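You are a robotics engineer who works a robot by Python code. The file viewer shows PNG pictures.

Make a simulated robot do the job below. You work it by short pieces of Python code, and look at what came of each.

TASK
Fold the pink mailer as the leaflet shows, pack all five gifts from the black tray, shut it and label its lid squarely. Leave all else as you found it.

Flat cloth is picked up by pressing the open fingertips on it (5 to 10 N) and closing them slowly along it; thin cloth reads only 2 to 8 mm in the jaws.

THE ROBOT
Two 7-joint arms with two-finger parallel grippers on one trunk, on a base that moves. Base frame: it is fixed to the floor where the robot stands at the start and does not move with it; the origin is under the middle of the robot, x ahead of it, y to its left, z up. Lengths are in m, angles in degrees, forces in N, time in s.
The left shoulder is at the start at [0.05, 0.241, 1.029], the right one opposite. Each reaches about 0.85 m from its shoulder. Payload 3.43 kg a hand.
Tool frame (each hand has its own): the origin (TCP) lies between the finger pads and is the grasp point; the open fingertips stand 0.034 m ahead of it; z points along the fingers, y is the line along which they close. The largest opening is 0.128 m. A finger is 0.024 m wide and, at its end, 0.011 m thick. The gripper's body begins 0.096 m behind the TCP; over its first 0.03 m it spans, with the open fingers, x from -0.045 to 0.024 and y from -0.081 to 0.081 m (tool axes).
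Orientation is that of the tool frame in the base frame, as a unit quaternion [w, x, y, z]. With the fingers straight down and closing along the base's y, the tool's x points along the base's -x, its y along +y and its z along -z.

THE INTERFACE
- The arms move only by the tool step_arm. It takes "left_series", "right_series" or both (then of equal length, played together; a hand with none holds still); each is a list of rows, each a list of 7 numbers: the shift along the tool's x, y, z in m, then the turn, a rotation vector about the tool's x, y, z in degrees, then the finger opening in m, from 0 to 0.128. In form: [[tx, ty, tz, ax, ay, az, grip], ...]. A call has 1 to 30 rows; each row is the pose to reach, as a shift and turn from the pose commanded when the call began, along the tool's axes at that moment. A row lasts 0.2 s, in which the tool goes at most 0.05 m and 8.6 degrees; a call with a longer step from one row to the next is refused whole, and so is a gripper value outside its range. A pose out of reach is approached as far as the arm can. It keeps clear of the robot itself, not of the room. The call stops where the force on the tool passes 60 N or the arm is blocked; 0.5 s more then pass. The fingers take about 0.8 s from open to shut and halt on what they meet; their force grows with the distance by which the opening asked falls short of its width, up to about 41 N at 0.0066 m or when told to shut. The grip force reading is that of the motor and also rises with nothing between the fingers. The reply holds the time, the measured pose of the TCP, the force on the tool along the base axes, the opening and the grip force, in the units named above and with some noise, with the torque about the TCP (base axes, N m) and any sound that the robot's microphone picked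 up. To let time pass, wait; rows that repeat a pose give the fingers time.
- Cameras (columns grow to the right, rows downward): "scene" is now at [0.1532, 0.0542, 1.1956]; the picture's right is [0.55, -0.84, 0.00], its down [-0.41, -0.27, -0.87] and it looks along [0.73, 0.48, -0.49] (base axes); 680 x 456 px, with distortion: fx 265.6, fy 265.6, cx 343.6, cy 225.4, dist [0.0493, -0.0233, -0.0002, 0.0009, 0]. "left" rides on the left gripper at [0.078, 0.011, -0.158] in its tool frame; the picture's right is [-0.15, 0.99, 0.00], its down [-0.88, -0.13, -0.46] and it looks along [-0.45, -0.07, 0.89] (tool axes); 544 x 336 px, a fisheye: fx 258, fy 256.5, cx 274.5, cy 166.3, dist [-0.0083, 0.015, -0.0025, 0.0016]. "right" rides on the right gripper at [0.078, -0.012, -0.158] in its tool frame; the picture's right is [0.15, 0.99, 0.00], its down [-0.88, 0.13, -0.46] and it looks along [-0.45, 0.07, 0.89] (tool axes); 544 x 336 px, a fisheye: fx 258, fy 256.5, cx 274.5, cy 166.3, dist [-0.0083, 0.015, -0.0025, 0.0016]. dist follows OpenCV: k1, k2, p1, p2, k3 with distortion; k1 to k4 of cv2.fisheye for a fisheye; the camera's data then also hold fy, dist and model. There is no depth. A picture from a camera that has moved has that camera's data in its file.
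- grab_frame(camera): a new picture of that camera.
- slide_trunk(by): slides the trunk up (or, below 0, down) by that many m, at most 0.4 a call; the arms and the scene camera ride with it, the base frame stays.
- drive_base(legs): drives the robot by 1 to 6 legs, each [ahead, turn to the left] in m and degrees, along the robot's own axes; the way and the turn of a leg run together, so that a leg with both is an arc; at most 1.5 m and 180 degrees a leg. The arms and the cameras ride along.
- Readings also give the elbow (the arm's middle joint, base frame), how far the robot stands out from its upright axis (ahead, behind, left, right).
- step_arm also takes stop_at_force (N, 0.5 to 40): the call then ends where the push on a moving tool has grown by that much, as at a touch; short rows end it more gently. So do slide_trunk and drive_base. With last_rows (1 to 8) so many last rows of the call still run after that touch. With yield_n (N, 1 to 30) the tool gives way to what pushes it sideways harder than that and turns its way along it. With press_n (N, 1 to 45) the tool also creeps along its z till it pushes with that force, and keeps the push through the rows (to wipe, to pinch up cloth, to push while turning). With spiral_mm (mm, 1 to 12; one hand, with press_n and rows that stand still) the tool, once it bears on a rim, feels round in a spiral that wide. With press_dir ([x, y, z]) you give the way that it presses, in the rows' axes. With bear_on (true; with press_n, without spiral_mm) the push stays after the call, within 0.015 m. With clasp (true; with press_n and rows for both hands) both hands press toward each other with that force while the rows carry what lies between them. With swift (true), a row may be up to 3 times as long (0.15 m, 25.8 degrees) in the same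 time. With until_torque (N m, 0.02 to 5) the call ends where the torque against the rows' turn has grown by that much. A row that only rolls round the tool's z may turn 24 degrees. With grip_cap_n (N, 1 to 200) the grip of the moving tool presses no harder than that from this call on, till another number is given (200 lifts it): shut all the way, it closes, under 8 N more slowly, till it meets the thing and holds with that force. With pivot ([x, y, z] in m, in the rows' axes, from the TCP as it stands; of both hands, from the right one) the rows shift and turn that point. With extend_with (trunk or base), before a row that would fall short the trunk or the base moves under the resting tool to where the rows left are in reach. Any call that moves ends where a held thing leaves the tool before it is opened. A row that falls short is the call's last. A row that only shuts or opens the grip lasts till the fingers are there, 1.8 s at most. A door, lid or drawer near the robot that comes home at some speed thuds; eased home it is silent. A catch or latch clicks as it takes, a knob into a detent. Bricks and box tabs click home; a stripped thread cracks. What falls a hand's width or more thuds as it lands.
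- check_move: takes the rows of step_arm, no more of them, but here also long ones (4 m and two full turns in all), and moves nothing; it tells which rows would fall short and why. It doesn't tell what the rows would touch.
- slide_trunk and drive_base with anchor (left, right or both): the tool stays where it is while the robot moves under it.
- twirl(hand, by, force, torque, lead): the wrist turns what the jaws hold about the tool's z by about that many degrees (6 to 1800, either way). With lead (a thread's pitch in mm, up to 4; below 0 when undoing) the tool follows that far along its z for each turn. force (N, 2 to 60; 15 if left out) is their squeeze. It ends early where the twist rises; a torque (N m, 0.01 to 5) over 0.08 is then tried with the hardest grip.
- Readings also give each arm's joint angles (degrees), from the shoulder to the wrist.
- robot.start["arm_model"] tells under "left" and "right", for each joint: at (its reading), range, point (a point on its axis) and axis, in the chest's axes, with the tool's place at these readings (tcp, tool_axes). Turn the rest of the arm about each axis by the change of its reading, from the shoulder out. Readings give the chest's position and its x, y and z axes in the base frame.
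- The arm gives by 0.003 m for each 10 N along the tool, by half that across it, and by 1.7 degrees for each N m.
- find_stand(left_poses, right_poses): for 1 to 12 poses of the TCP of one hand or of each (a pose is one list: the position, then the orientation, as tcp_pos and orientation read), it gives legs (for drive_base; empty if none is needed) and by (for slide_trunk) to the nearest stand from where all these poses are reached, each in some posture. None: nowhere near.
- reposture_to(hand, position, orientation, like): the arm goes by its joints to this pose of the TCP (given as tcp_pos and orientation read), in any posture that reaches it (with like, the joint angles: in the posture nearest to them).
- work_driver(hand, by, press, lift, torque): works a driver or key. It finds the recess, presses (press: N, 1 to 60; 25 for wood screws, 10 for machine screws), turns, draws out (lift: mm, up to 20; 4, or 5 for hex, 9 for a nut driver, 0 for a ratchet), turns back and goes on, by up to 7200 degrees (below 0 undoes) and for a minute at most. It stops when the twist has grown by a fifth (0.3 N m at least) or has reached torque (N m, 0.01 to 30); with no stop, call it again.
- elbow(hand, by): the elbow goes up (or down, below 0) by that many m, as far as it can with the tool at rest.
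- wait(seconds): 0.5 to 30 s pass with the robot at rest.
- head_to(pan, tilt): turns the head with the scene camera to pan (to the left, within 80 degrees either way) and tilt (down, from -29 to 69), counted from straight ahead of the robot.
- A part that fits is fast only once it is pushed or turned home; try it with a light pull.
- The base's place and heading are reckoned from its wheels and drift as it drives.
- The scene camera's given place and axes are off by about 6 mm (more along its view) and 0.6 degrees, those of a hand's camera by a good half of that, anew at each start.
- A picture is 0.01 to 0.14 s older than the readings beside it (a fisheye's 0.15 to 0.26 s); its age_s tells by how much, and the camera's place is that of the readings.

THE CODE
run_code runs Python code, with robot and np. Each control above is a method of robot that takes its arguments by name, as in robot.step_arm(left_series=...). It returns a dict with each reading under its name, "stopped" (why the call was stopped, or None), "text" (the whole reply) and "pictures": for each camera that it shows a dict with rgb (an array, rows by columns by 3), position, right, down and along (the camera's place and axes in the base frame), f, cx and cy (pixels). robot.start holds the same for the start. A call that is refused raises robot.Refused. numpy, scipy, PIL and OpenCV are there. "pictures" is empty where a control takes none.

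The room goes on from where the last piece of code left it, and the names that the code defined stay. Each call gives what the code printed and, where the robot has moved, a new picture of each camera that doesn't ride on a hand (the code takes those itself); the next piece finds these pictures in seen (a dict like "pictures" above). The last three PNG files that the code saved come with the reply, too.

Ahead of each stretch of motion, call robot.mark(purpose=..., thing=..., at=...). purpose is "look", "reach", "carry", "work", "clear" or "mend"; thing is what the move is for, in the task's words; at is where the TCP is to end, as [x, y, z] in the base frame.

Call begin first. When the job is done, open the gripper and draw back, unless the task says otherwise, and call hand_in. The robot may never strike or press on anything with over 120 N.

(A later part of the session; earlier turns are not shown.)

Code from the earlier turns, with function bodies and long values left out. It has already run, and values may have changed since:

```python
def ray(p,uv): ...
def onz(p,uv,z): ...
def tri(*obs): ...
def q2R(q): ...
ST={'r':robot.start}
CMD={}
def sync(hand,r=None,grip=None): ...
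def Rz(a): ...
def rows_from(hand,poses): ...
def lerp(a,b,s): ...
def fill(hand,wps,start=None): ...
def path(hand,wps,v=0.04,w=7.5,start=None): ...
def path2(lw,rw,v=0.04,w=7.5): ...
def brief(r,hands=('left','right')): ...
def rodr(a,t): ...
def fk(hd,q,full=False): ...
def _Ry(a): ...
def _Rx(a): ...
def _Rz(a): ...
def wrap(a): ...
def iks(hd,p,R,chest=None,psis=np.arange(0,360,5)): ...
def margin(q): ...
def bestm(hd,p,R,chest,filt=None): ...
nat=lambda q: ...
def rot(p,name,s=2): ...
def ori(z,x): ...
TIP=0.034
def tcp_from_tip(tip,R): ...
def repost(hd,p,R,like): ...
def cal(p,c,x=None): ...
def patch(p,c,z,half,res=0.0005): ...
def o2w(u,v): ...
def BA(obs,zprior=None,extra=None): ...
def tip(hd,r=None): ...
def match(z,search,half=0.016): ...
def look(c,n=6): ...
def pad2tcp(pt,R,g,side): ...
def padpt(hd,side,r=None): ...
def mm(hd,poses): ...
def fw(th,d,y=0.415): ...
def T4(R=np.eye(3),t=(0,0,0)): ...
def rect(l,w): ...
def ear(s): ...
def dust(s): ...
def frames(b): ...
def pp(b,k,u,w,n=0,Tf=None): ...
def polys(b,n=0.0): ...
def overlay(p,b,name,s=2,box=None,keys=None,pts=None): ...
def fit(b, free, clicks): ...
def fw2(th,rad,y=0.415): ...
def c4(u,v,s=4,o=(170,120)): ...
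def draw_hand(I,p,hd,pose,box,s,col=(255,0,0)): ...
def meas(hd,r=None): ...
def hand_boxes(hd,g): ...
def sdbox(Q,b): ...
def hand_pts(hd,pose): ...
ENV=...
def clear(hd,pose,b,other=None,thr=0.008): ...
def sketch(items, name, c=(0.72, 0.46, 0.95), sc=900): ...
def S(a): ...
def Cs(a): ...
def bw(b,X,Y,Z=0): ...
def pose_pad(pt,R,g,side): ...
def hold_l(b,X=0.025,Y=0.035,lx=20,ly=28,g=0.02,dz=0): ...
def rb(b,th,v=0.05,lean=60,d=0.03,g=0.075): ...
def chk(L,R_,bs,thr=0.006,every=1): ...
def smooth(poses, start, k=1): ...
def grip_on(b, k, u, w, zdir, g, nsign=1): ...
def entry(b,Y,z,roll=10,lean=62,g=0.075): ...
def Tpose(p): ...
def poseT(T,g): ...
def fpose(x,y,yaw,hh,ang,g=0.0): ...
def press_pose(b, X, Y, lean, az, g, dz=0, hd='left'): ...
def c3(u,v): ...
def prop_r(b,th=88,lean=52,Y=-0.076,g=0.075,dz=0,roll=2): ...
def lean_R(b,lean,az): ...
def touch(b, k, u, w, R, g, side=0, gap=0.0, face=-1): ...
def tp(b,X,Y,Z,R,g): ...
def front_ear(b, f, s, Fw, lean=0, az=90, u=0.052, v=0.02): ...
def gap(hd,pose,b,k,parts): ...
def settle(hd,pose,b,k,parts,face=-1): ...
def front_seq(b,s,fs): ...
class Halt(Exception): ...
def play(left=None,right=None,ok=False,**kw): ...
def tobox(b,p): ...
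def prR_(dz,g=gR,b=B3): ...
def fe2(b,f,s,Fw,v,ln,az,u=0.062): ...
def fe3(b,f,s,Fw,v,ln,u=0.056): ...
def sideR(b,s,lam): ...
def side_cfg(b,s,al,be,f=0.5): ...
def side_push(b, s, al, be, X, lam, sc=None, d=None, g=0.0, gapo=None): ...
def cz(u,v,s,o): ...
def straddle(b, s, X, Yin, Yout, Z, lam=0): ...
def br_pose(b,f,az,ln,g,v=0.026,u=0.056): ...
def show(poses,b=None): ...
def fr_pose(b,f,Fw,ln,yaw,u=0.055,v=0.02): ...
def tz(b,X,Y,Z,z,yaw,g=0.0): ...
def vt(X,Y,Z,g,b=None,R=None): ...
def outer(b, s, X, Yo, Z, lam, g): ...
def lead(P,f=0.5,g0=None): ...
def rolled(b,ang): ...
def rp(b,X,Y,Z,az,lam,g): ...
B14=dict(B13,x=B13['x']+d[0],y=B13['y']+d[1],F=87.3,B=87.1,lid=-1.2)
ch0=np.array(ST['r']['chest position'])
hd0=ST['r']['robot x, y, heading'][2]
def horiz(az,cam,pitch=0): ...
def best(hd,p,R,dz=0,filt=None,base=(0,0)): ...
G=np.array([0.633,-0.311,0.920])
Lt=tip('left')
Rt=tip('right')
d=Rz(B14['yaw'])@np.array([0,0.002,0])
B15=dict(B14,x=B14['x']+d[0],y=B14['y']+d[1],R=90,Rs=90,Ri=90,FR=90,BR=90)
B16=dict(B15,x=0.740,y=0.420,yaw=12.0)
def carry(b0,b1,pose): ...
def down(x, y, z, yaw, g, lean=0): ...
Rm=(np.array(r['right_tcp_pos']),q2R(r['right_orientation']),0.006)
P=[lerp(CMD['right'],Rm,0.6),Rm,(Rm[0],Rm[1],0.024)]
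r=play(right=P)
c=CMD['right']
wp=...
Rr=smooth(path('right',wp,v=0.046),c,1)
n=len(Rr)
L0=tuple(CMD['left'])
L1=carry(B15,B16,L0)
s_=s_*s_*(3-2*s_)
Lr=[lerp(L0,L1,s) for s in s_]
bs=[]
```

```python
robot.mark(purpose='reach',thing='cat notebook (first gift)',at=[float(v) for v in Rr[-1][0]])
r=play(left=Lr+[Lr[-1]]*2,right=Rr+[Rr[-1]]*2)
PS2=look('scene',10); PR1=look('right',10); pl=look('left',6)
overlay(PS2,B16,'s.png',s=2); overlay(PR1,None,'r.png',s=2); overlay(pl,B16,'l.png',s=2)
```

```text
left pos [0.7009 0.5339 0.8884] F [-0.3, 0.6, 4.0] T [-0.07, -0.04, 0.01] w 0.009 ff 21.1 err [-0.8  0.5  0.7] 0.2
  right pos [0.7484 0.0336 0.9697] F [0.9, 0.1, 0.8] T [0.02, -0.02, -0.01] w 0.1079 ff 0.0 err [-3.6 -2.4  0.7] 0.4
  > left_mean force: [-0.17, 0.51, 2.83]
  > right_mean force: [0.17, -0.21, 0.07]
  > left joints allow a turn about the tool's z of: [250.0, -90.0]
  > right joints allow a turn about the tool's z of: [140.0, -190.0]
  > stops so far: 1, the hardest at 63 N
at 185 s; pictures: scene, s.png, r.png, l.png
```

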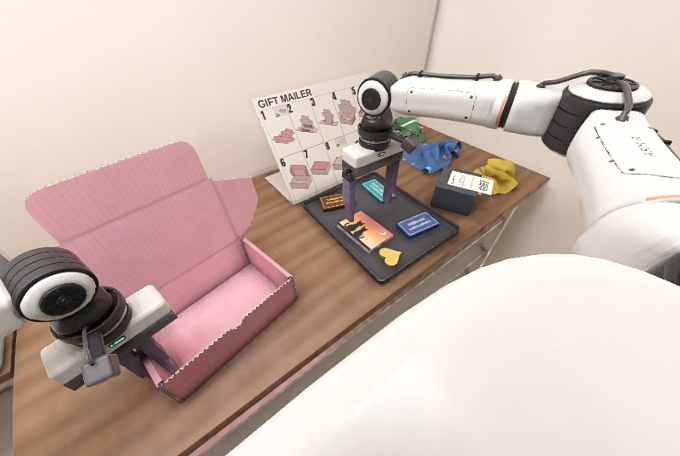

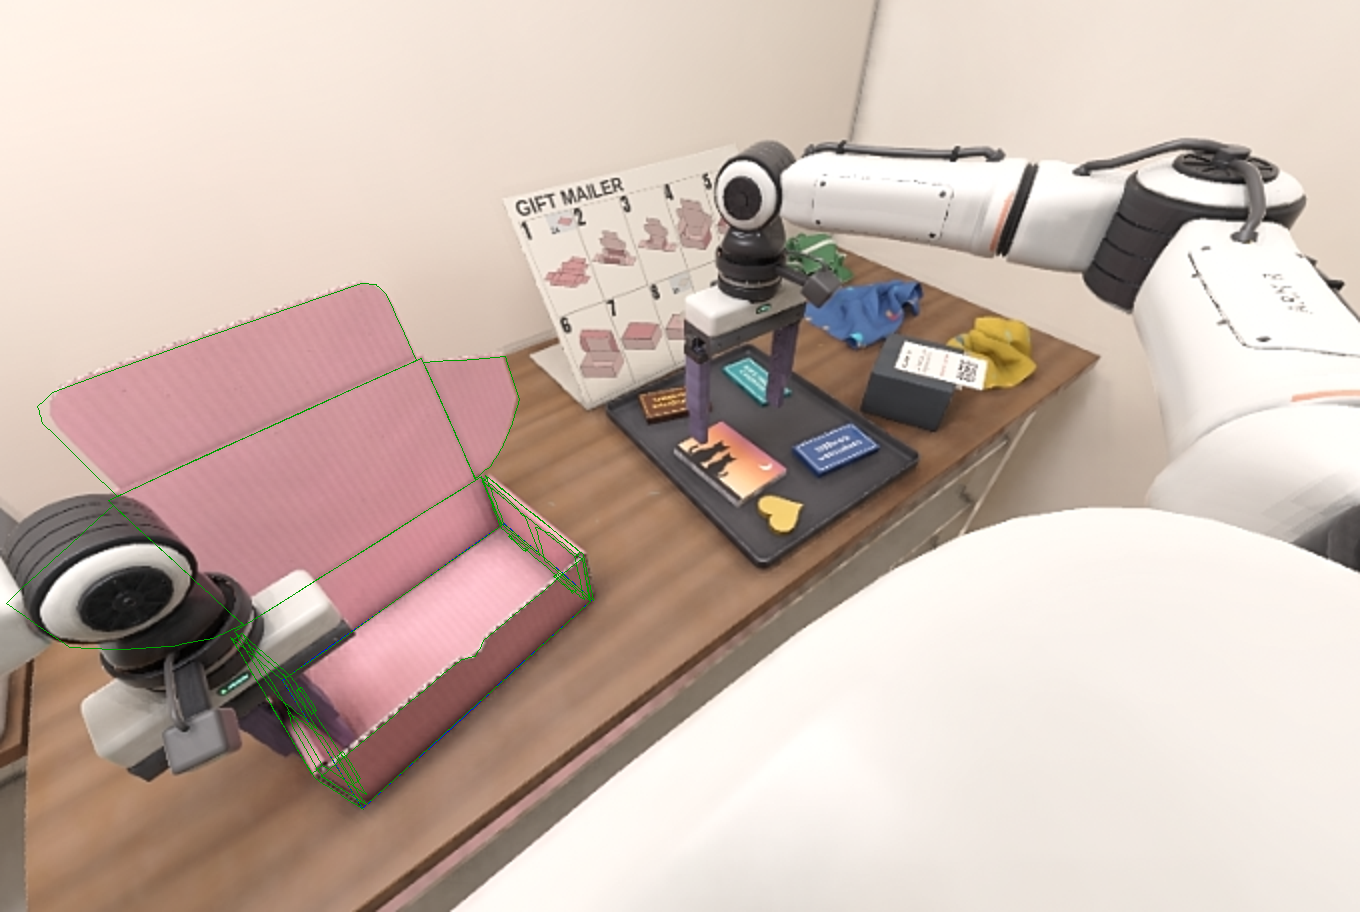

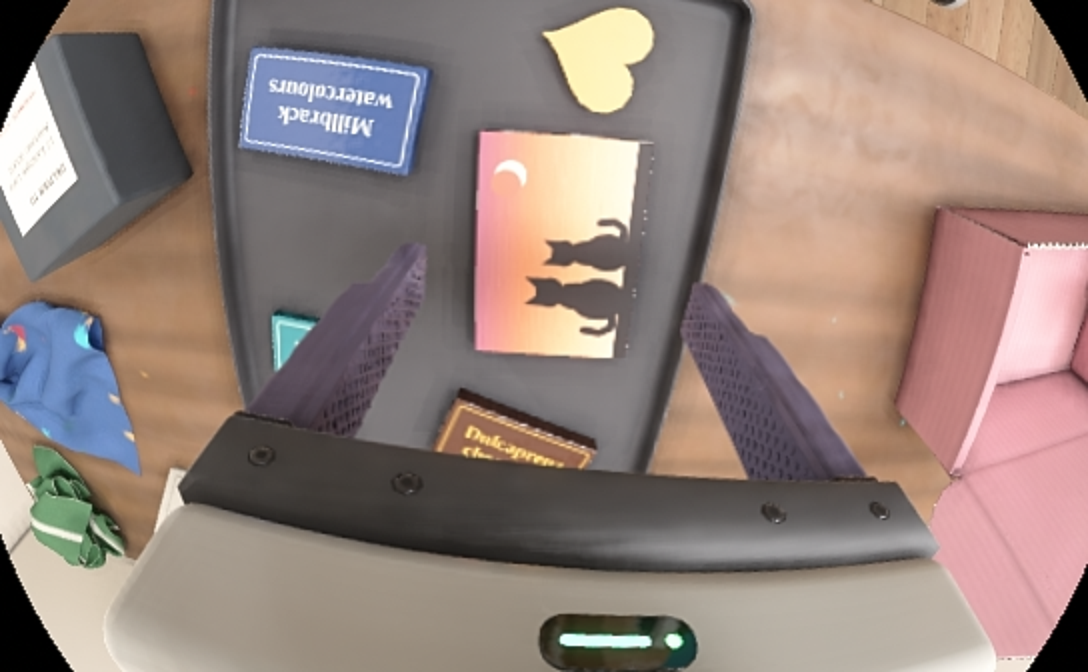

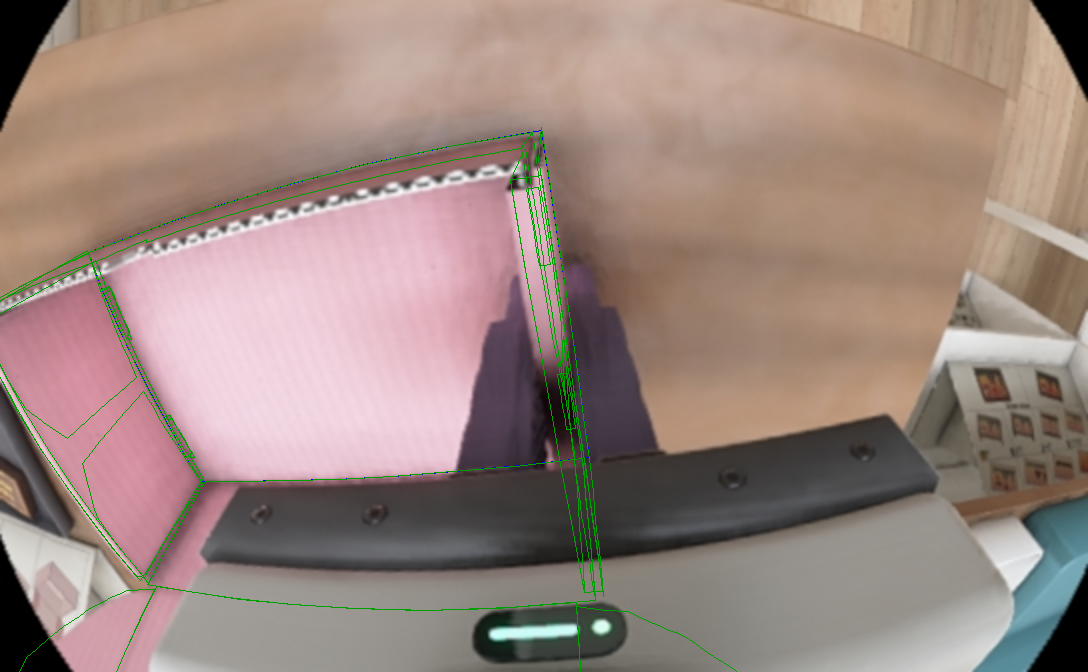

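```python
overlay(PS2,None,'s.png',s=8,box=(305,170,465,290))
overlay(PR1,None,'r.png',s=5,box=(105,0,345,240))
```

```text
at 185 s; pictures: s.png, r.png
```

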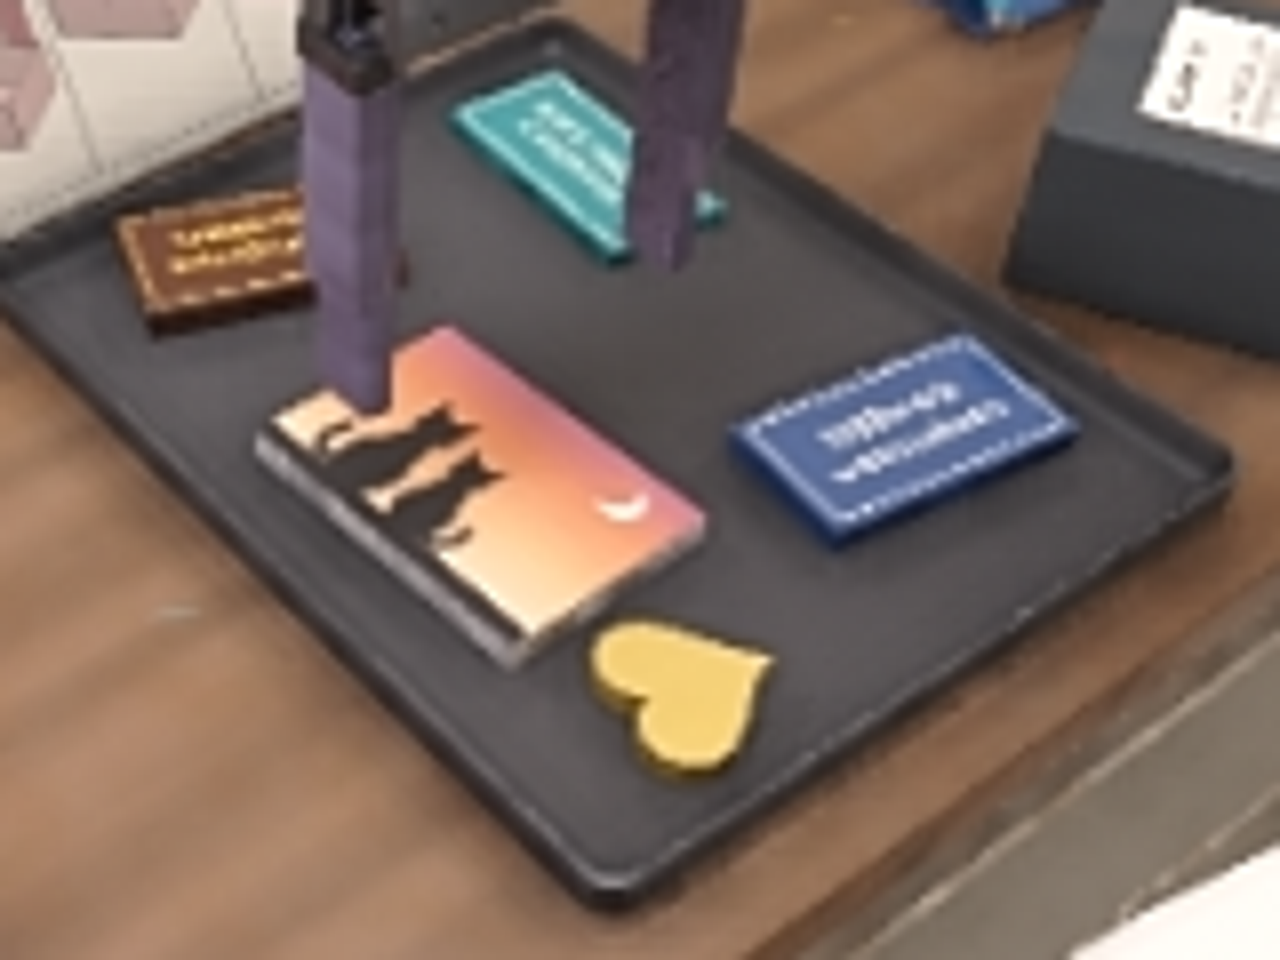

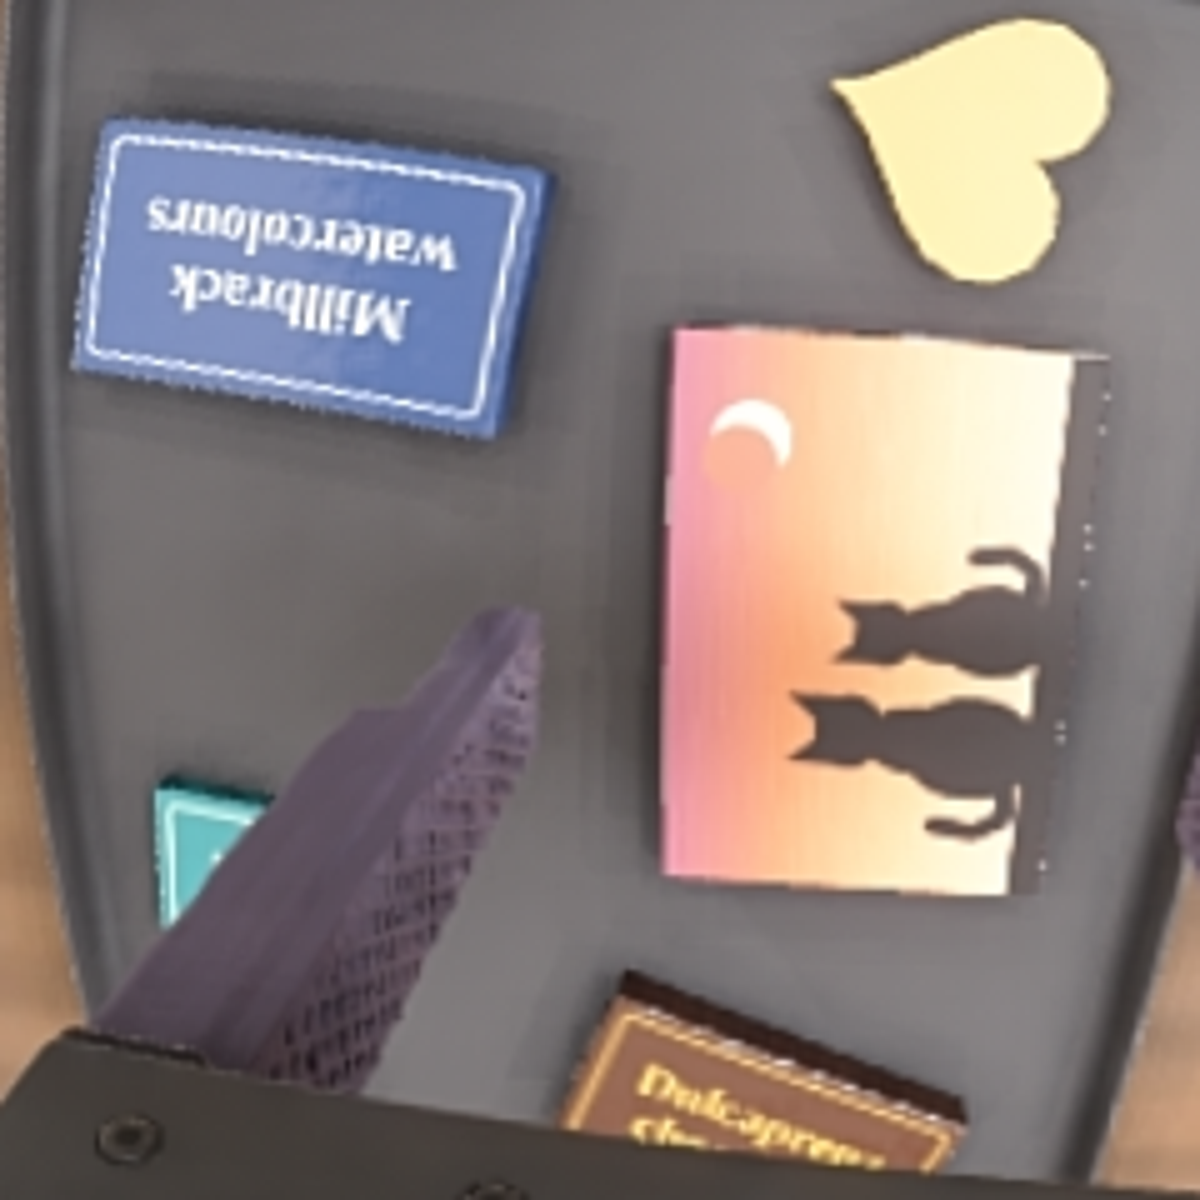

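```python
s_=lambda u,v:cz(u,v,8,(305,170)); r_=lambda u,v:cz(u,v,5,(105,0))
pts={'nb far right':((445,325),(664,876)),'nb near right':((706,516),(675,327)),'nb cream near':((527,637),(1073,357)),'nb cream far':((272,414),(1006,896)),
     'heart tip':((776,657),(831,82)),'heart cleft':((643,699),(1036,163)),
     'wc far right':((966,333),(73,370)),'wc near right':((1080,428),(104,119)),'wc near left':((838,528),(544,172)),'wc far left':((731,428),(494,438)),
     'cr near right':((727,205),(156,789)),'ch near left top':((152,313),(968,1128)),'ch near left bot':((156,338),(963,1098))}
for k,(a,b_) in pts.items():
    X,e=tri((PS2,s_(*a)),(PR1,r_(*b_))); print(k,np.round(X,4),e)
# side heights from the scene camera: top and bottom of a vertical edge
def vh(p,top,bot,ztop):
    T=onz(p,top,ztop)[0]; d=ray(p,bot)[0]; t=np.linalg.norm(T[:2]-p['position'][:2])/np.linalg.norm(d[:2]); return ztop-(p['position'][2]+t*d[2])
print('nb',vh(PS2,s_(513,648),s_(510,672),0.868),'wc',vh(PS2,s_(838,528),s_(833,551),0.868),'ch',vh(PS2,s_(152,313),s_(156,338),0.868),'cr',vh(PS2,s_(613,255),s_(612,270),0.865),'heart',vh(PS2,s_(695,768),s_(690,782),0.863))
```

```text
nb far right [ 0.8197 -0.0063  0.8651] [0.0002, 0.0002]
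nb near right [ 0.6939 -0.0117  0.8658] [0.0002, 0.0002]
nb cream near [0.6912 0.0684 0.8636] [0.0001, 0.0001]
nb cream far [0.8155 0.0736 0.8682] [0.0012, 0.0012]
heart tip [0.6402 0.013  0.8627] [0.0013, 0.0013]
heart cleft [0.6524 0.0557 0.8618] [0.0001, 0.0001]
wc far right [ 0.7057 -0.1533  0.8625] [0.001, 0.001]
wc near right [ 0.6486 -0.1441  0.8635] [0.0007, 0.0007]
wc near left [ 0.6634 -0.0404  0.8672] [0.0003, 0.0003]
wc far left [ 0.719  -0.0481  0.8659] [0.0006, 0.0006]
cr near right [ 0.809  -0.1368  0.8659] [0.0008, 0.0008]
ch near left top [0.8862 0.0758 0.8676] [0.0005, 0.0005]
ch near left bot [0.8854 0.0752 0.8559] [0.0005, 0.0005]
nb 0.01134190070324248 wc 0.010715778186719205 ch 0.011957375394369474 cr 0.00713590255251928 heart 0.006906529266128114
at 185 s; pictures: none, as the robot has not moved
```

```python
def rect(p,uvs,z):
    Q=np.array([onz(p,uv,z)[0] for uv in uvs]); c=Q.mean(0); a=(Q[0]+Q[1]-Q[2]-Q[3])/2; b_=(Q[1]+Q[2]-Q[0]-Q[3])/2
    print(np.round(c,4),'len',round(np.linalg.norm(a),4),'wid',round(np.linalg.norm(b_),4),'az',round(np.degrees(np.arctan2(a[1],a[0])),1),round(np.degrees(np.arctan2(b_[1],b_[0])),1)); return c
NB=rect(PR1,[r_(664,876),r_(1040,895),r_(1110,358),r_(675,327)],0.866)
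WC=rect(PR1,[r_(73,370),r_(494,438),r_(544,172),r_(104,119)],0.8655)
for nm,uv in dict(tip=(831,82),cleft=(1036,163),lobeN=(1111,100),lobeF=(1059,215),near=(1025,19),far=(980,283)).items(): print(nm,np.round(onz(PR1,r_(*uv),0.862)[0],4))
print('choc',np.round(onz(PR1,r_(968,1128),0.867)[0],4),np.round(onz(PR1,r_(618,993),0.867)[0],4),np.round(onz(PS2,s_(113,216),0.867)[0],4))
print('cray',[np.round(onz(PS2,s_(*uv),0.865)[0],4) for uv in [(452,110),(555,70),(727,205),(613,255)]])
print('rim right',np.round(onz(PR1,r_(60,700),0.855)[0],4),np.round(onz(PR1,r_(30,700),0.872)[0],4),np.round(onz(PR1,r_(52,300),0.855)[0],4),'left',np.round(onz(PR1,r_(1140,920),0.855)[0],4))
```

```text
[0.7544 0.0348 0.866 ] len 0.1248 wid 0.0875 az 2.6 92.8
[ 0.6845 -0.0952  0.8655] len 0.0569 wid 0.103 az -7.8 82.1
tip [0.6411 0.0138 0.862 ]
cleft [0.6525 0.0557 0.862 ]
lobeN [0.6368 0.0689 0.862 ]
lobeF [0.6624 0.0617 0.862 ]
near [0.6228 0.0499 0.862 ]
far [0.6788 0.0478 0.862 ]
choc [0.886  0.0758 0.867 ] [ 0.8529 -0.0163  0.867 ] [0.9438 0.0549 0.867 ]
cray [array([ 0.9215, -0.095 ,  0.865 ]), array([ 0.9177, -0.1476,  0.865 ]), array([ 0.809 , -0.1382,  0.865 ]), array([ 0.8129, -0.0823,  0.865 ])]
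rim right [ 0.7925 -0.1698  0.855 ] [ 0.7855 -0.1673  0.872 ] [ 0.6902 -0.1629  0.855 ] left [0.825  0.1108 0.855 ]
at 185 s; pictures: none, as the robot has not moved
```

```python
sync('right',ST['r'])
tg=down(0.7544,0.0348,0.8575,2.6,0.104)
Rr=path('right',[down(0.7544,0.0348,0.905,2.6,0.104),down(0.7544,0.0348,0.868,2.6,0.104),tg],v=0.04)
c=CMD['left']
robot.mark(purpose='reach',thing='cat notebook (first gift)',at=[float(v) for v in tg[0]])
r=play(left=[(c[0],c[1],0.026)],right=Rr+[tg]); sync('left',r)
print(np.round(tip('right'),4))
r=play(right=[(tg[0],tg[1],0.078)],grip_cap_n=20)
pr=look('right',4); overlay(pr,None,'r.png',s=2)
```

```text
left pos [0.7003 0.5349 0.8883] F [-1.8, 0.1, -0.3] T [-0.01, -0.03, 0.02] w 0.0259 ff 0.1 err [-1.4  1.5  0.6] 0.2
  right pos [0.7562 0.0356 0.8903] F [0.0, 0.3, 0.3] T [0.01, 0.03, -0.05] w 0.1038 ff 0.0 err [ 1.8  0.8 -1.2] 0.3
  > left joints allow a turn about the tool's z of: [250.0, -90.0]
  > right joints allow a turn about the tool's z of: [150.0, -190.0]
  > stops so far: 1, the hardest at 63 N
[0.7563 0.0357 0.8563]
  right pos [0.7562 0.0356 0.8908] F [0.0, 0.2, 0.0] T [-0.03, -0.01, -0.02] w 0.0792 ff 8.0 err [ 1.8  0.8 -0.7] 0.3
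  > left_mean force: [-0.08, -0.08, -0.08]
  > right_mean force: [-0.03, 0.14, 0.05]
  > right joints allow a turn about the tool's z of: [150.0, -190.0]
  > stops so far: 1, the hardest at 63 N
at 189 s; pictures: scene, r.png
```

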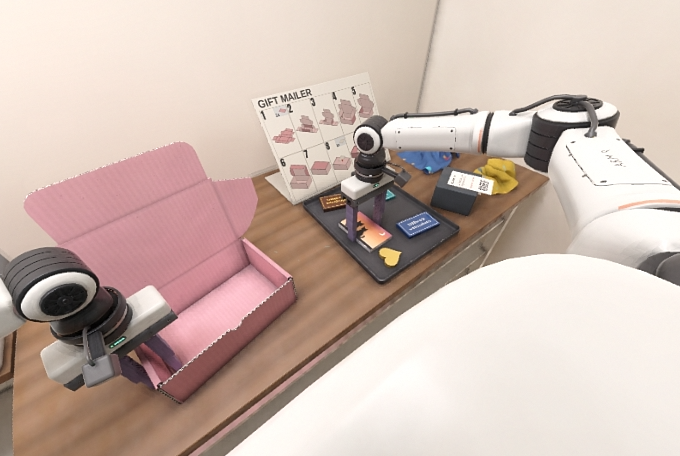

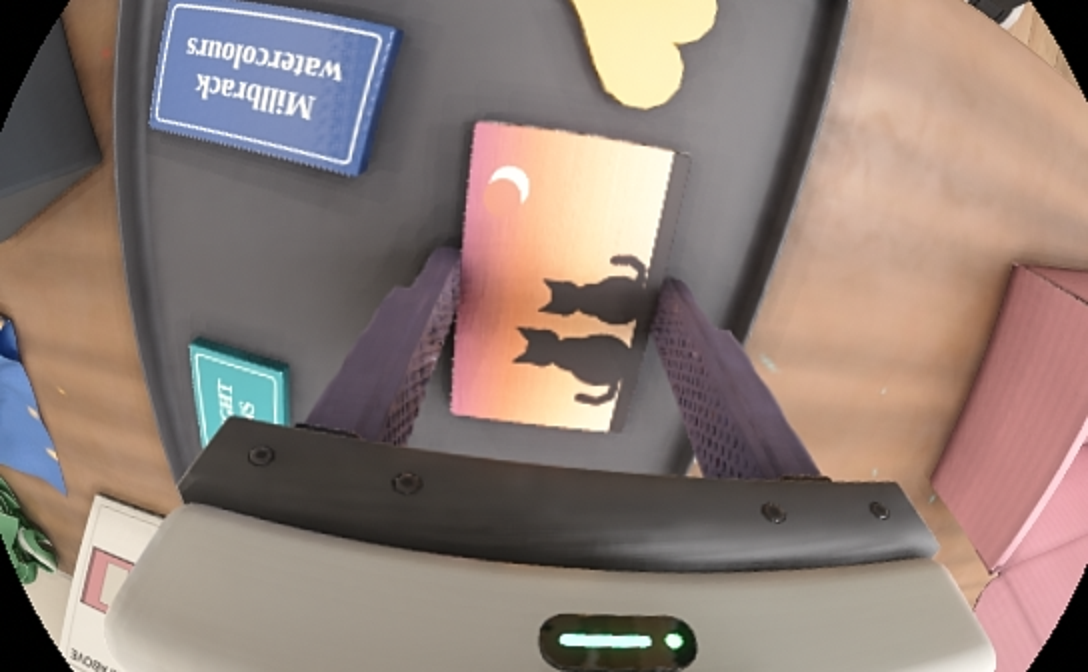

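```python
r=robot.wait(seconds=0.5); ST['r']=r; brief(r,('right',))
pr=look('right',8); overlay(pr,None,'r.png',s=5,box=(180,40,400,240))
ps=look('scene',8); overlay(ps,None,'s.png',s=10,box=(320,185,420,270))
print(np.round(padpt('right',1),4),np.round(padpt('right',-1),4))
```

```text
right pos [0.7562 0.0356 0.8908] F [-0.6, -0.2, -0.6] T [0.01, 0.02, -0.03] w 0.0788 ff 7.9 err [ 1.8  0.8 -0.7] 0.3
  > left_mean force: [0.01, 0.0, -0.02]
  > right_mean force: [-0.65, 0.16, 0.48]
  > stops so far: 1, the hardest at 63 N
[0.7546 0.075  0.8569] [ 0.7581 -0.0037  0.8567]
at 189 s; pictures: scene, r.png, s.png
```

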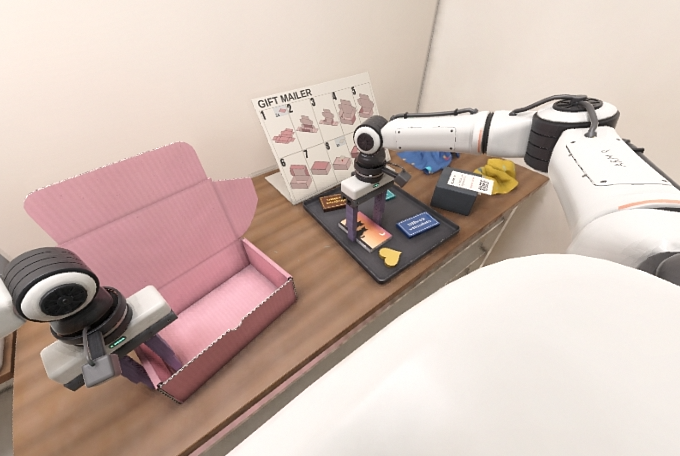

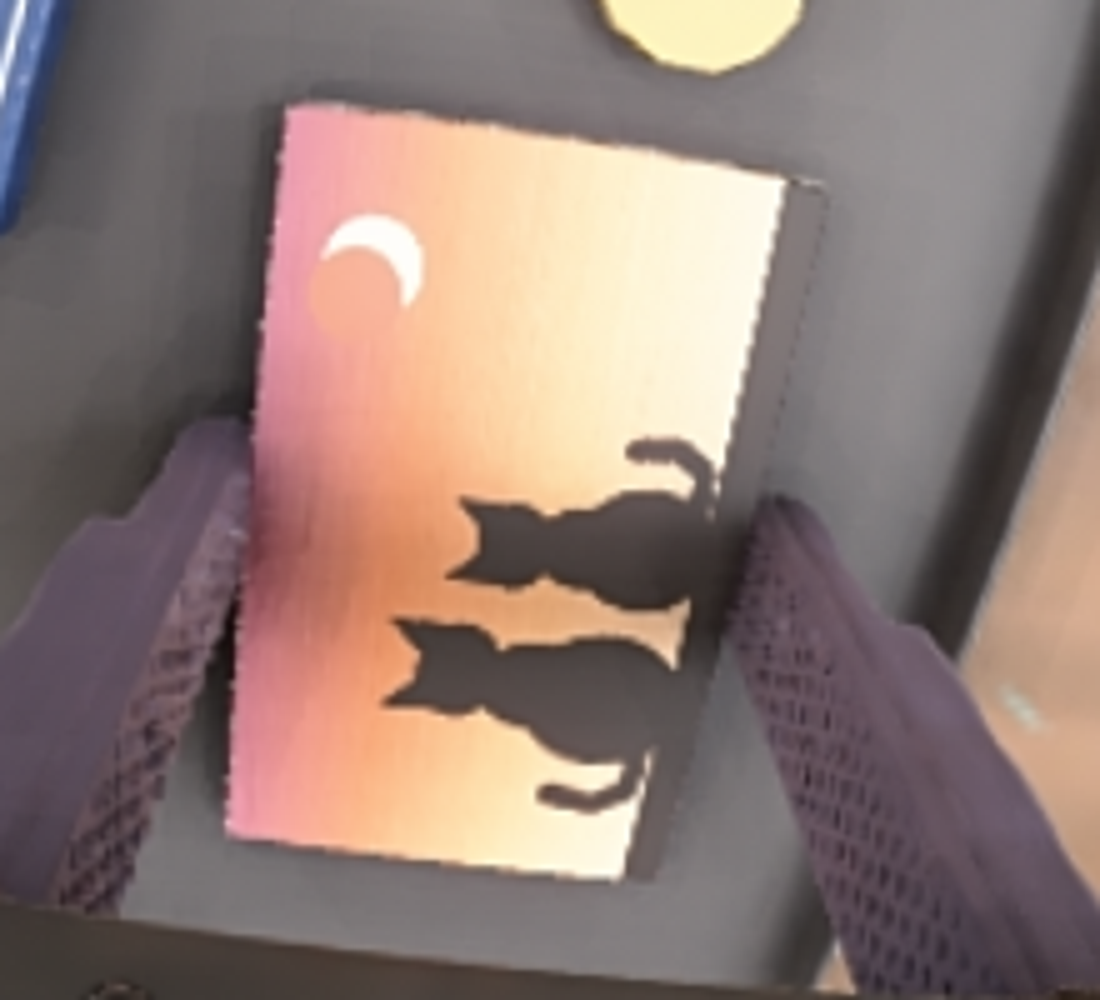

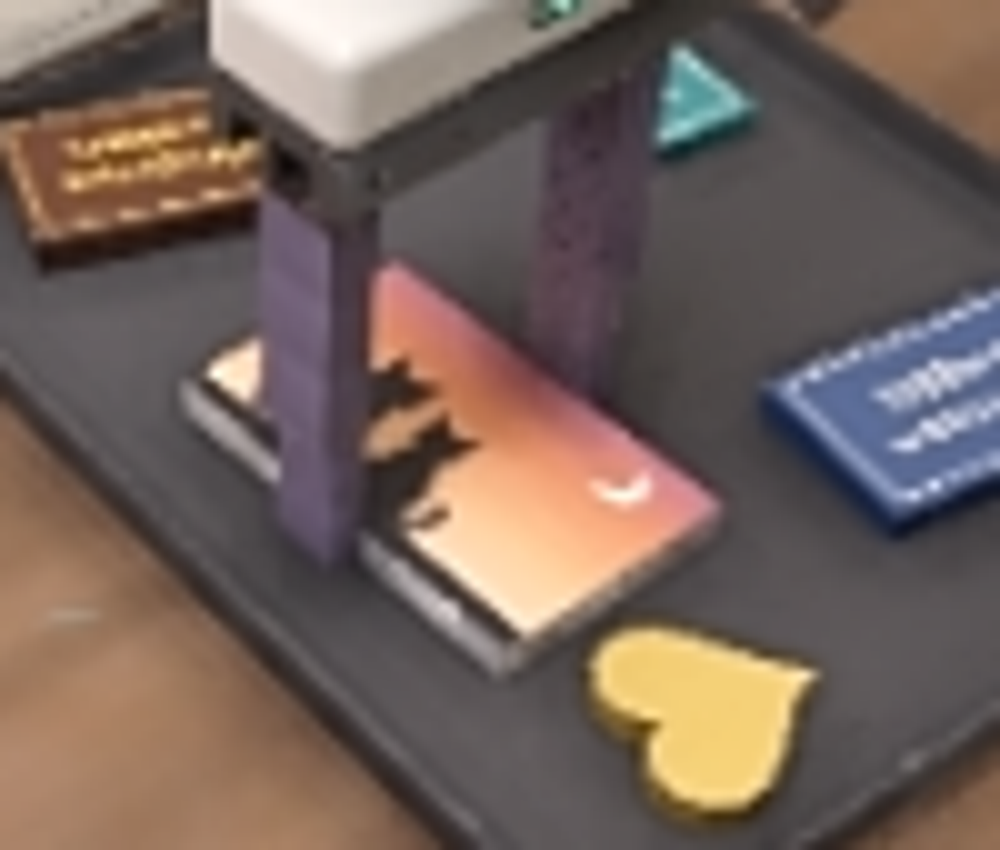

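```python
q_=lambda u,v:cz(u,v,5,(180,40))
for z in (0.866,0.870): rect(pr,[q_(227,833),q_(655,882),q_(828,186),q_(287,104)],z)
Rt_=q2R(ST['r']['right_orientation']); pt=[padpt('right',s)+Rt_[:,0]*x-Rt_[:,2]*zz for s in (1,-1) for x in (-.012,.012) for zz in (0,0.009,0.034)]
overlay(pr,None,'r.png',s=5,box=(180,40,400,240),pts=np.array(pt))
for a,b_ in [((395,258),(227,833)),((724,503),(287,104)),((527,637),(786,182))]: print(tri((ps,cz(*a,10,(320,185))),(pr,q_(*b_))))
```

```text
[0.7533 0.0347 0.866 ] len 0.1246 wid 0.0773 az 2.6 92.7
[0.7516 0.0343 0.87  ] len 0.1219 wid 0.0756 az 2.6 92.7
(array([ 0.8178, -0.0009,  0.8673]), [0.0012, 0.0012])
(array([ 0.6927, -0.0069,  0.8667]), [0.0003, 0.0003])
(array([0.6898, 0.0642, 0.8656]), [0.0003, 0.0003])
at 189 s; pictures: r.png
```

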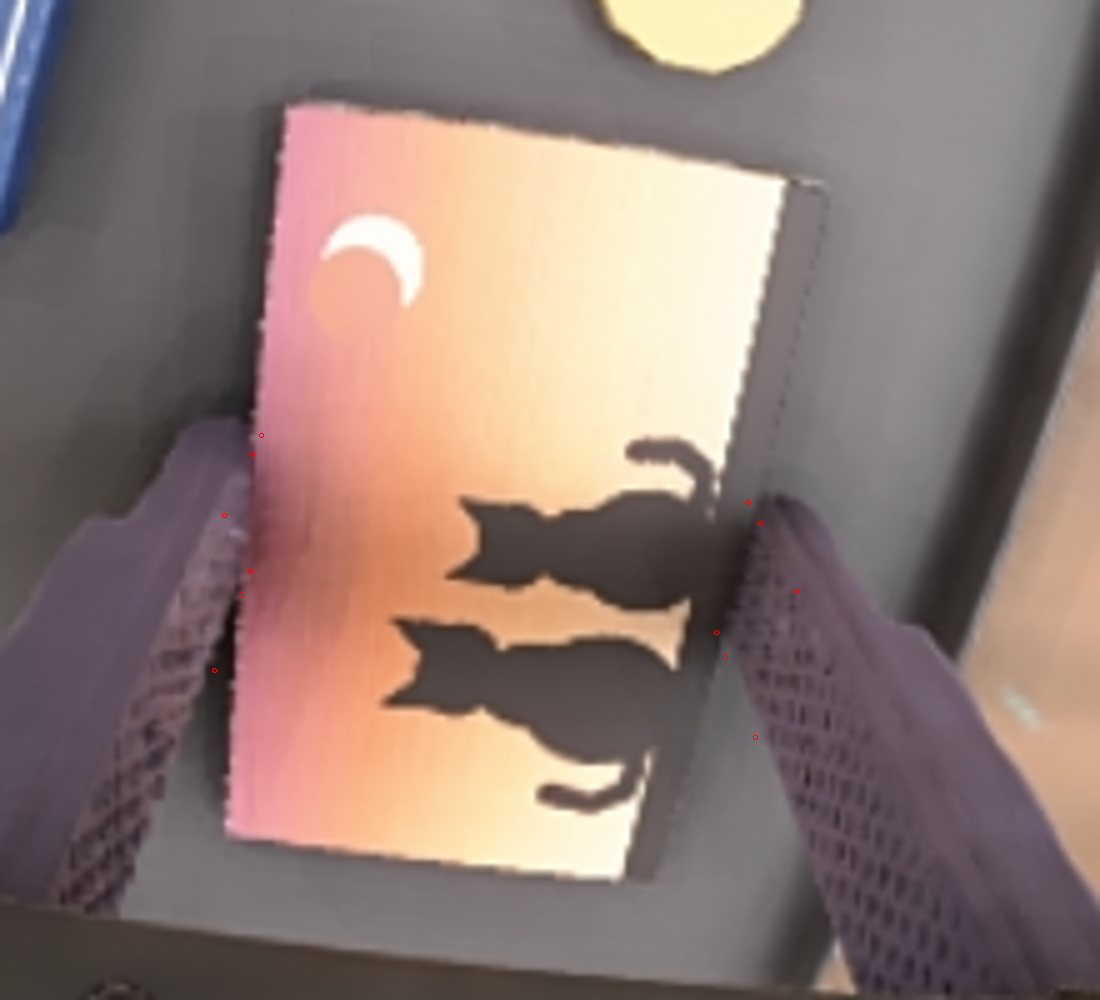

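```python
ENV['disp']=np.array([[0.62,0.77],[-0.35,-0.18],[0.85,0.922]])
B16=dict(B16,F=88.5,B=88,lid=-2)
def inbox(X,Y,Z,g,dyaw=0,lean=0,b=None):
    b=b or B16; p=bw(b,X,Y,Z); return down(p[0],p[1],p[2],b['yaw']+dyaw,g,lean)
sync('right',ST['r'],grip=0.078); g=0.078
wp=[down(0.756,0.036,0.885,2.6,g),down(0.753,0.06,0.945,3,g),down(0.748,0.17,0.972,7,g),inbox(-0.008,-0.10,0.12,g),inbox(-0.002,0.015,0.112,g),inbox(0.002,0.04,0.075,g),inbox(0.002,0.04,0.02,g),inbox(0.002,0.04,0.010,g),inbox(0.002,0.04,0.0045,g)]
Rr=smooth(path('right',wp,v=0.046),CMD['right'],1)
c=CMD['left']
LW=tp(B16,0.04,0.235,0.17,sideR(B16,1,25),0.0)
Lr=smooth(path('left',[(c[0]+[0,0,0.045],c[1],0.026),(c[0]+[0,0,0.095],c[1],0.026),tp(B16,0.0,0.16,0.13,sideR(B16,1,8),0.015),LW],v=0.04),c,1)
chk(Lr,Rr,B16,thr=0.004)
robot.mark(purpose='carry',thing='cat notebook (first gift)',at=[float(v) for v in Rr[-1][0]])
k=len(Rr)-5
r=play(left=Lr,right=Rr[:k]+[Rr[k-1]]*2)
pr=look('right',6); overlay(pr,B16,'r.png',s=2)
```

```text
17 L {} R {'f+1/base': 3.0, 'f-1/base': 3.0}
18 rows; every row is in reach
  left pos [0.7246 0.6734 1.0554] F [-0.8, 1.0, 0.5] T [0.01, -0.01, 0.01] w 0.0001 ff 7.1 err [-2.7  1.2  3.1] 0.4
  right pos [0.7375 0.4319 0.9924] F [0.0, 0.8, 0.3] T [-0.01, 0.0, 0.0] w 0.0788 ff 8.2 err [1.4 0.8 3.5] 0.2
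  > left_mean force: [-0.13, -0.03, 0.1]
  > right_mean force: [-0.1, 0.31, -0.59]
  > left joints allow a turn about the tool's z of: [220.0, -120.0]
  > right joints allow a turn about the tool's z of: [110.0, -230.0]
  > stops so far: 1, the hardest at 63 N
at 192 s; pictures: scene, r.png
```

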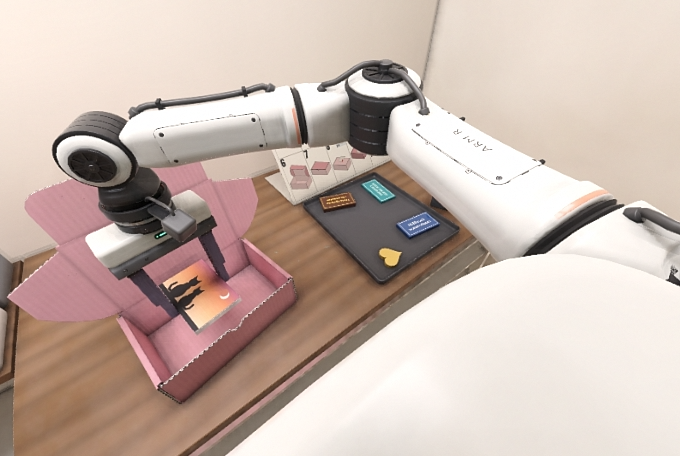

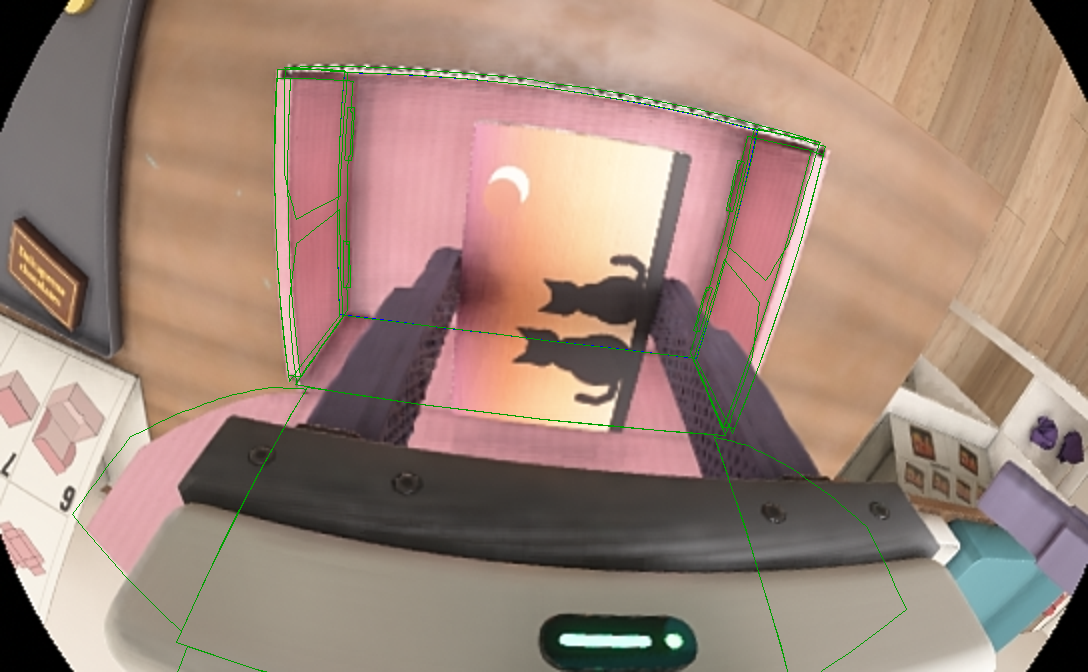

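```python
sync('right',ST['r'],grip=0.078); sync('left',ST['r'],grip=0.0)
Rr=path('right',[inbox(0.004,0.036,0.075,g),inbox(0.005,0.04,0.035,g),inbox(0.005,0.04,0.013,g),inbox(0.005,0.04,0.0048,g)],v=0.04)
r=play(right=Rr); print(np.round(tobox(B16,tip('right'))*1000,1))
```

```text
right pos [0.7352 0.4603 0.8919] F [-1.4, -0.5, 1.2] T [0.0, -0.08, -0.01] w 0.0788 ff 7.3 err [-1.4  0.1  1.6] 0.3
  > right joints allow a turn about the tool's z of: [110.0, -230.0]
  > stops so far: 1, the hardest at 63 N
[ 3.6 40.5  6.4]
at 194 s; pictures: scene
```

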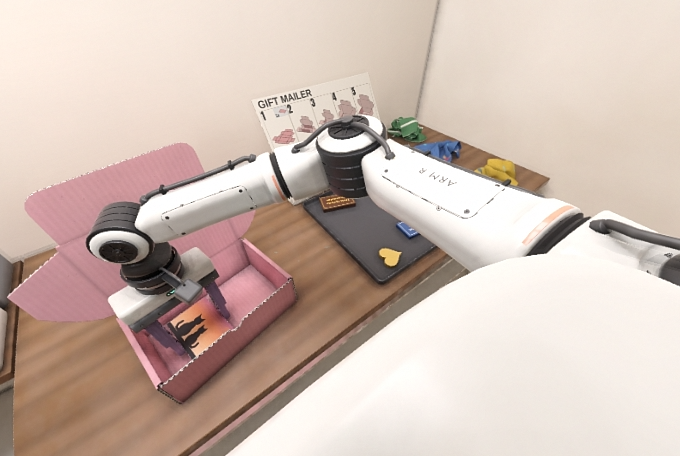

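```python
c=CMD['right']
robot.mark(purpose='clear',thing='cat notebook (first gift)',at=[float(v) for v in c[0]+[0,0,0.1]])
r=play(right=[(c[0]-[0,0,0.001],c[1],0.097)]); sync('right',r)
CR=np.array([0.863,-0.1155]); 
wp=[inbox(0.002,0.038,0.05,0.097),inbox(-0.003,0.025,0.10,0.097),inbox(-0.012,-0.10,0.118,0.085,-3,4),down(0.775,0.12,0.965,3,0.072,11),down(0.835,-0.085,0.93,-4,0.070,17),down(CR[0]-0.014,CR[1]+0.0014,0.90,-5.7,0.070,18)]
Rr=smooth(path('right',wp,v=0.048),CMD['right'],1)
chk(None,Rr,B16,thr=0.006); print(mm('right',Rr[-3:]+[down(*CR,0.86,-5.7,0.07,18)]))
robot.mark(purpose='reach',thing='teal crayon box (second gift)',at=[float(v) for v in Rr[-1][0]])
r=play(right=Rr+[Rr[-1]]*2); sync('right',r)
pr=look('right',8); ps=look('scene',8); overlay(pr,None,'r.png',s=4,box=(110,10,410,240)); overlay(ps,B16,'s.png',s=2)
```

```text
right pos [0.7356 0.461  0.8886] F [0.5, -0.3, -0.3] T [0.0, 0.03, -0.03] w 0.0968 ff 0.2 err [-1.   0.8 -0.7] 0.3
  > right joints allow a turn about the tool's z of: [110.0, -230.0]
  > stops so far: 1, the hardest at 63 N
17 rows; every row is in reach
[44, 44, 48, 49]
  right pos [ 0.8381 -0.1135  0.9338] F [-1.0, 1.5, 0.0] T [-0.02, 0.02, -0.01] w 0.0704 ff 0.0 err [-0.4 -0.4  1.5] 0.3
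  > left_mean force: [0.3, -0.17, 0.01]
  > right_mean force: [0.61, -0.47, -0.74]
  > right joints allow a turn about the tool's z of: [170.0, -170.0]
  > stops so far: 1, the hardest at 63 N
at 199 s; pictures: scene, r.png, s.png
```

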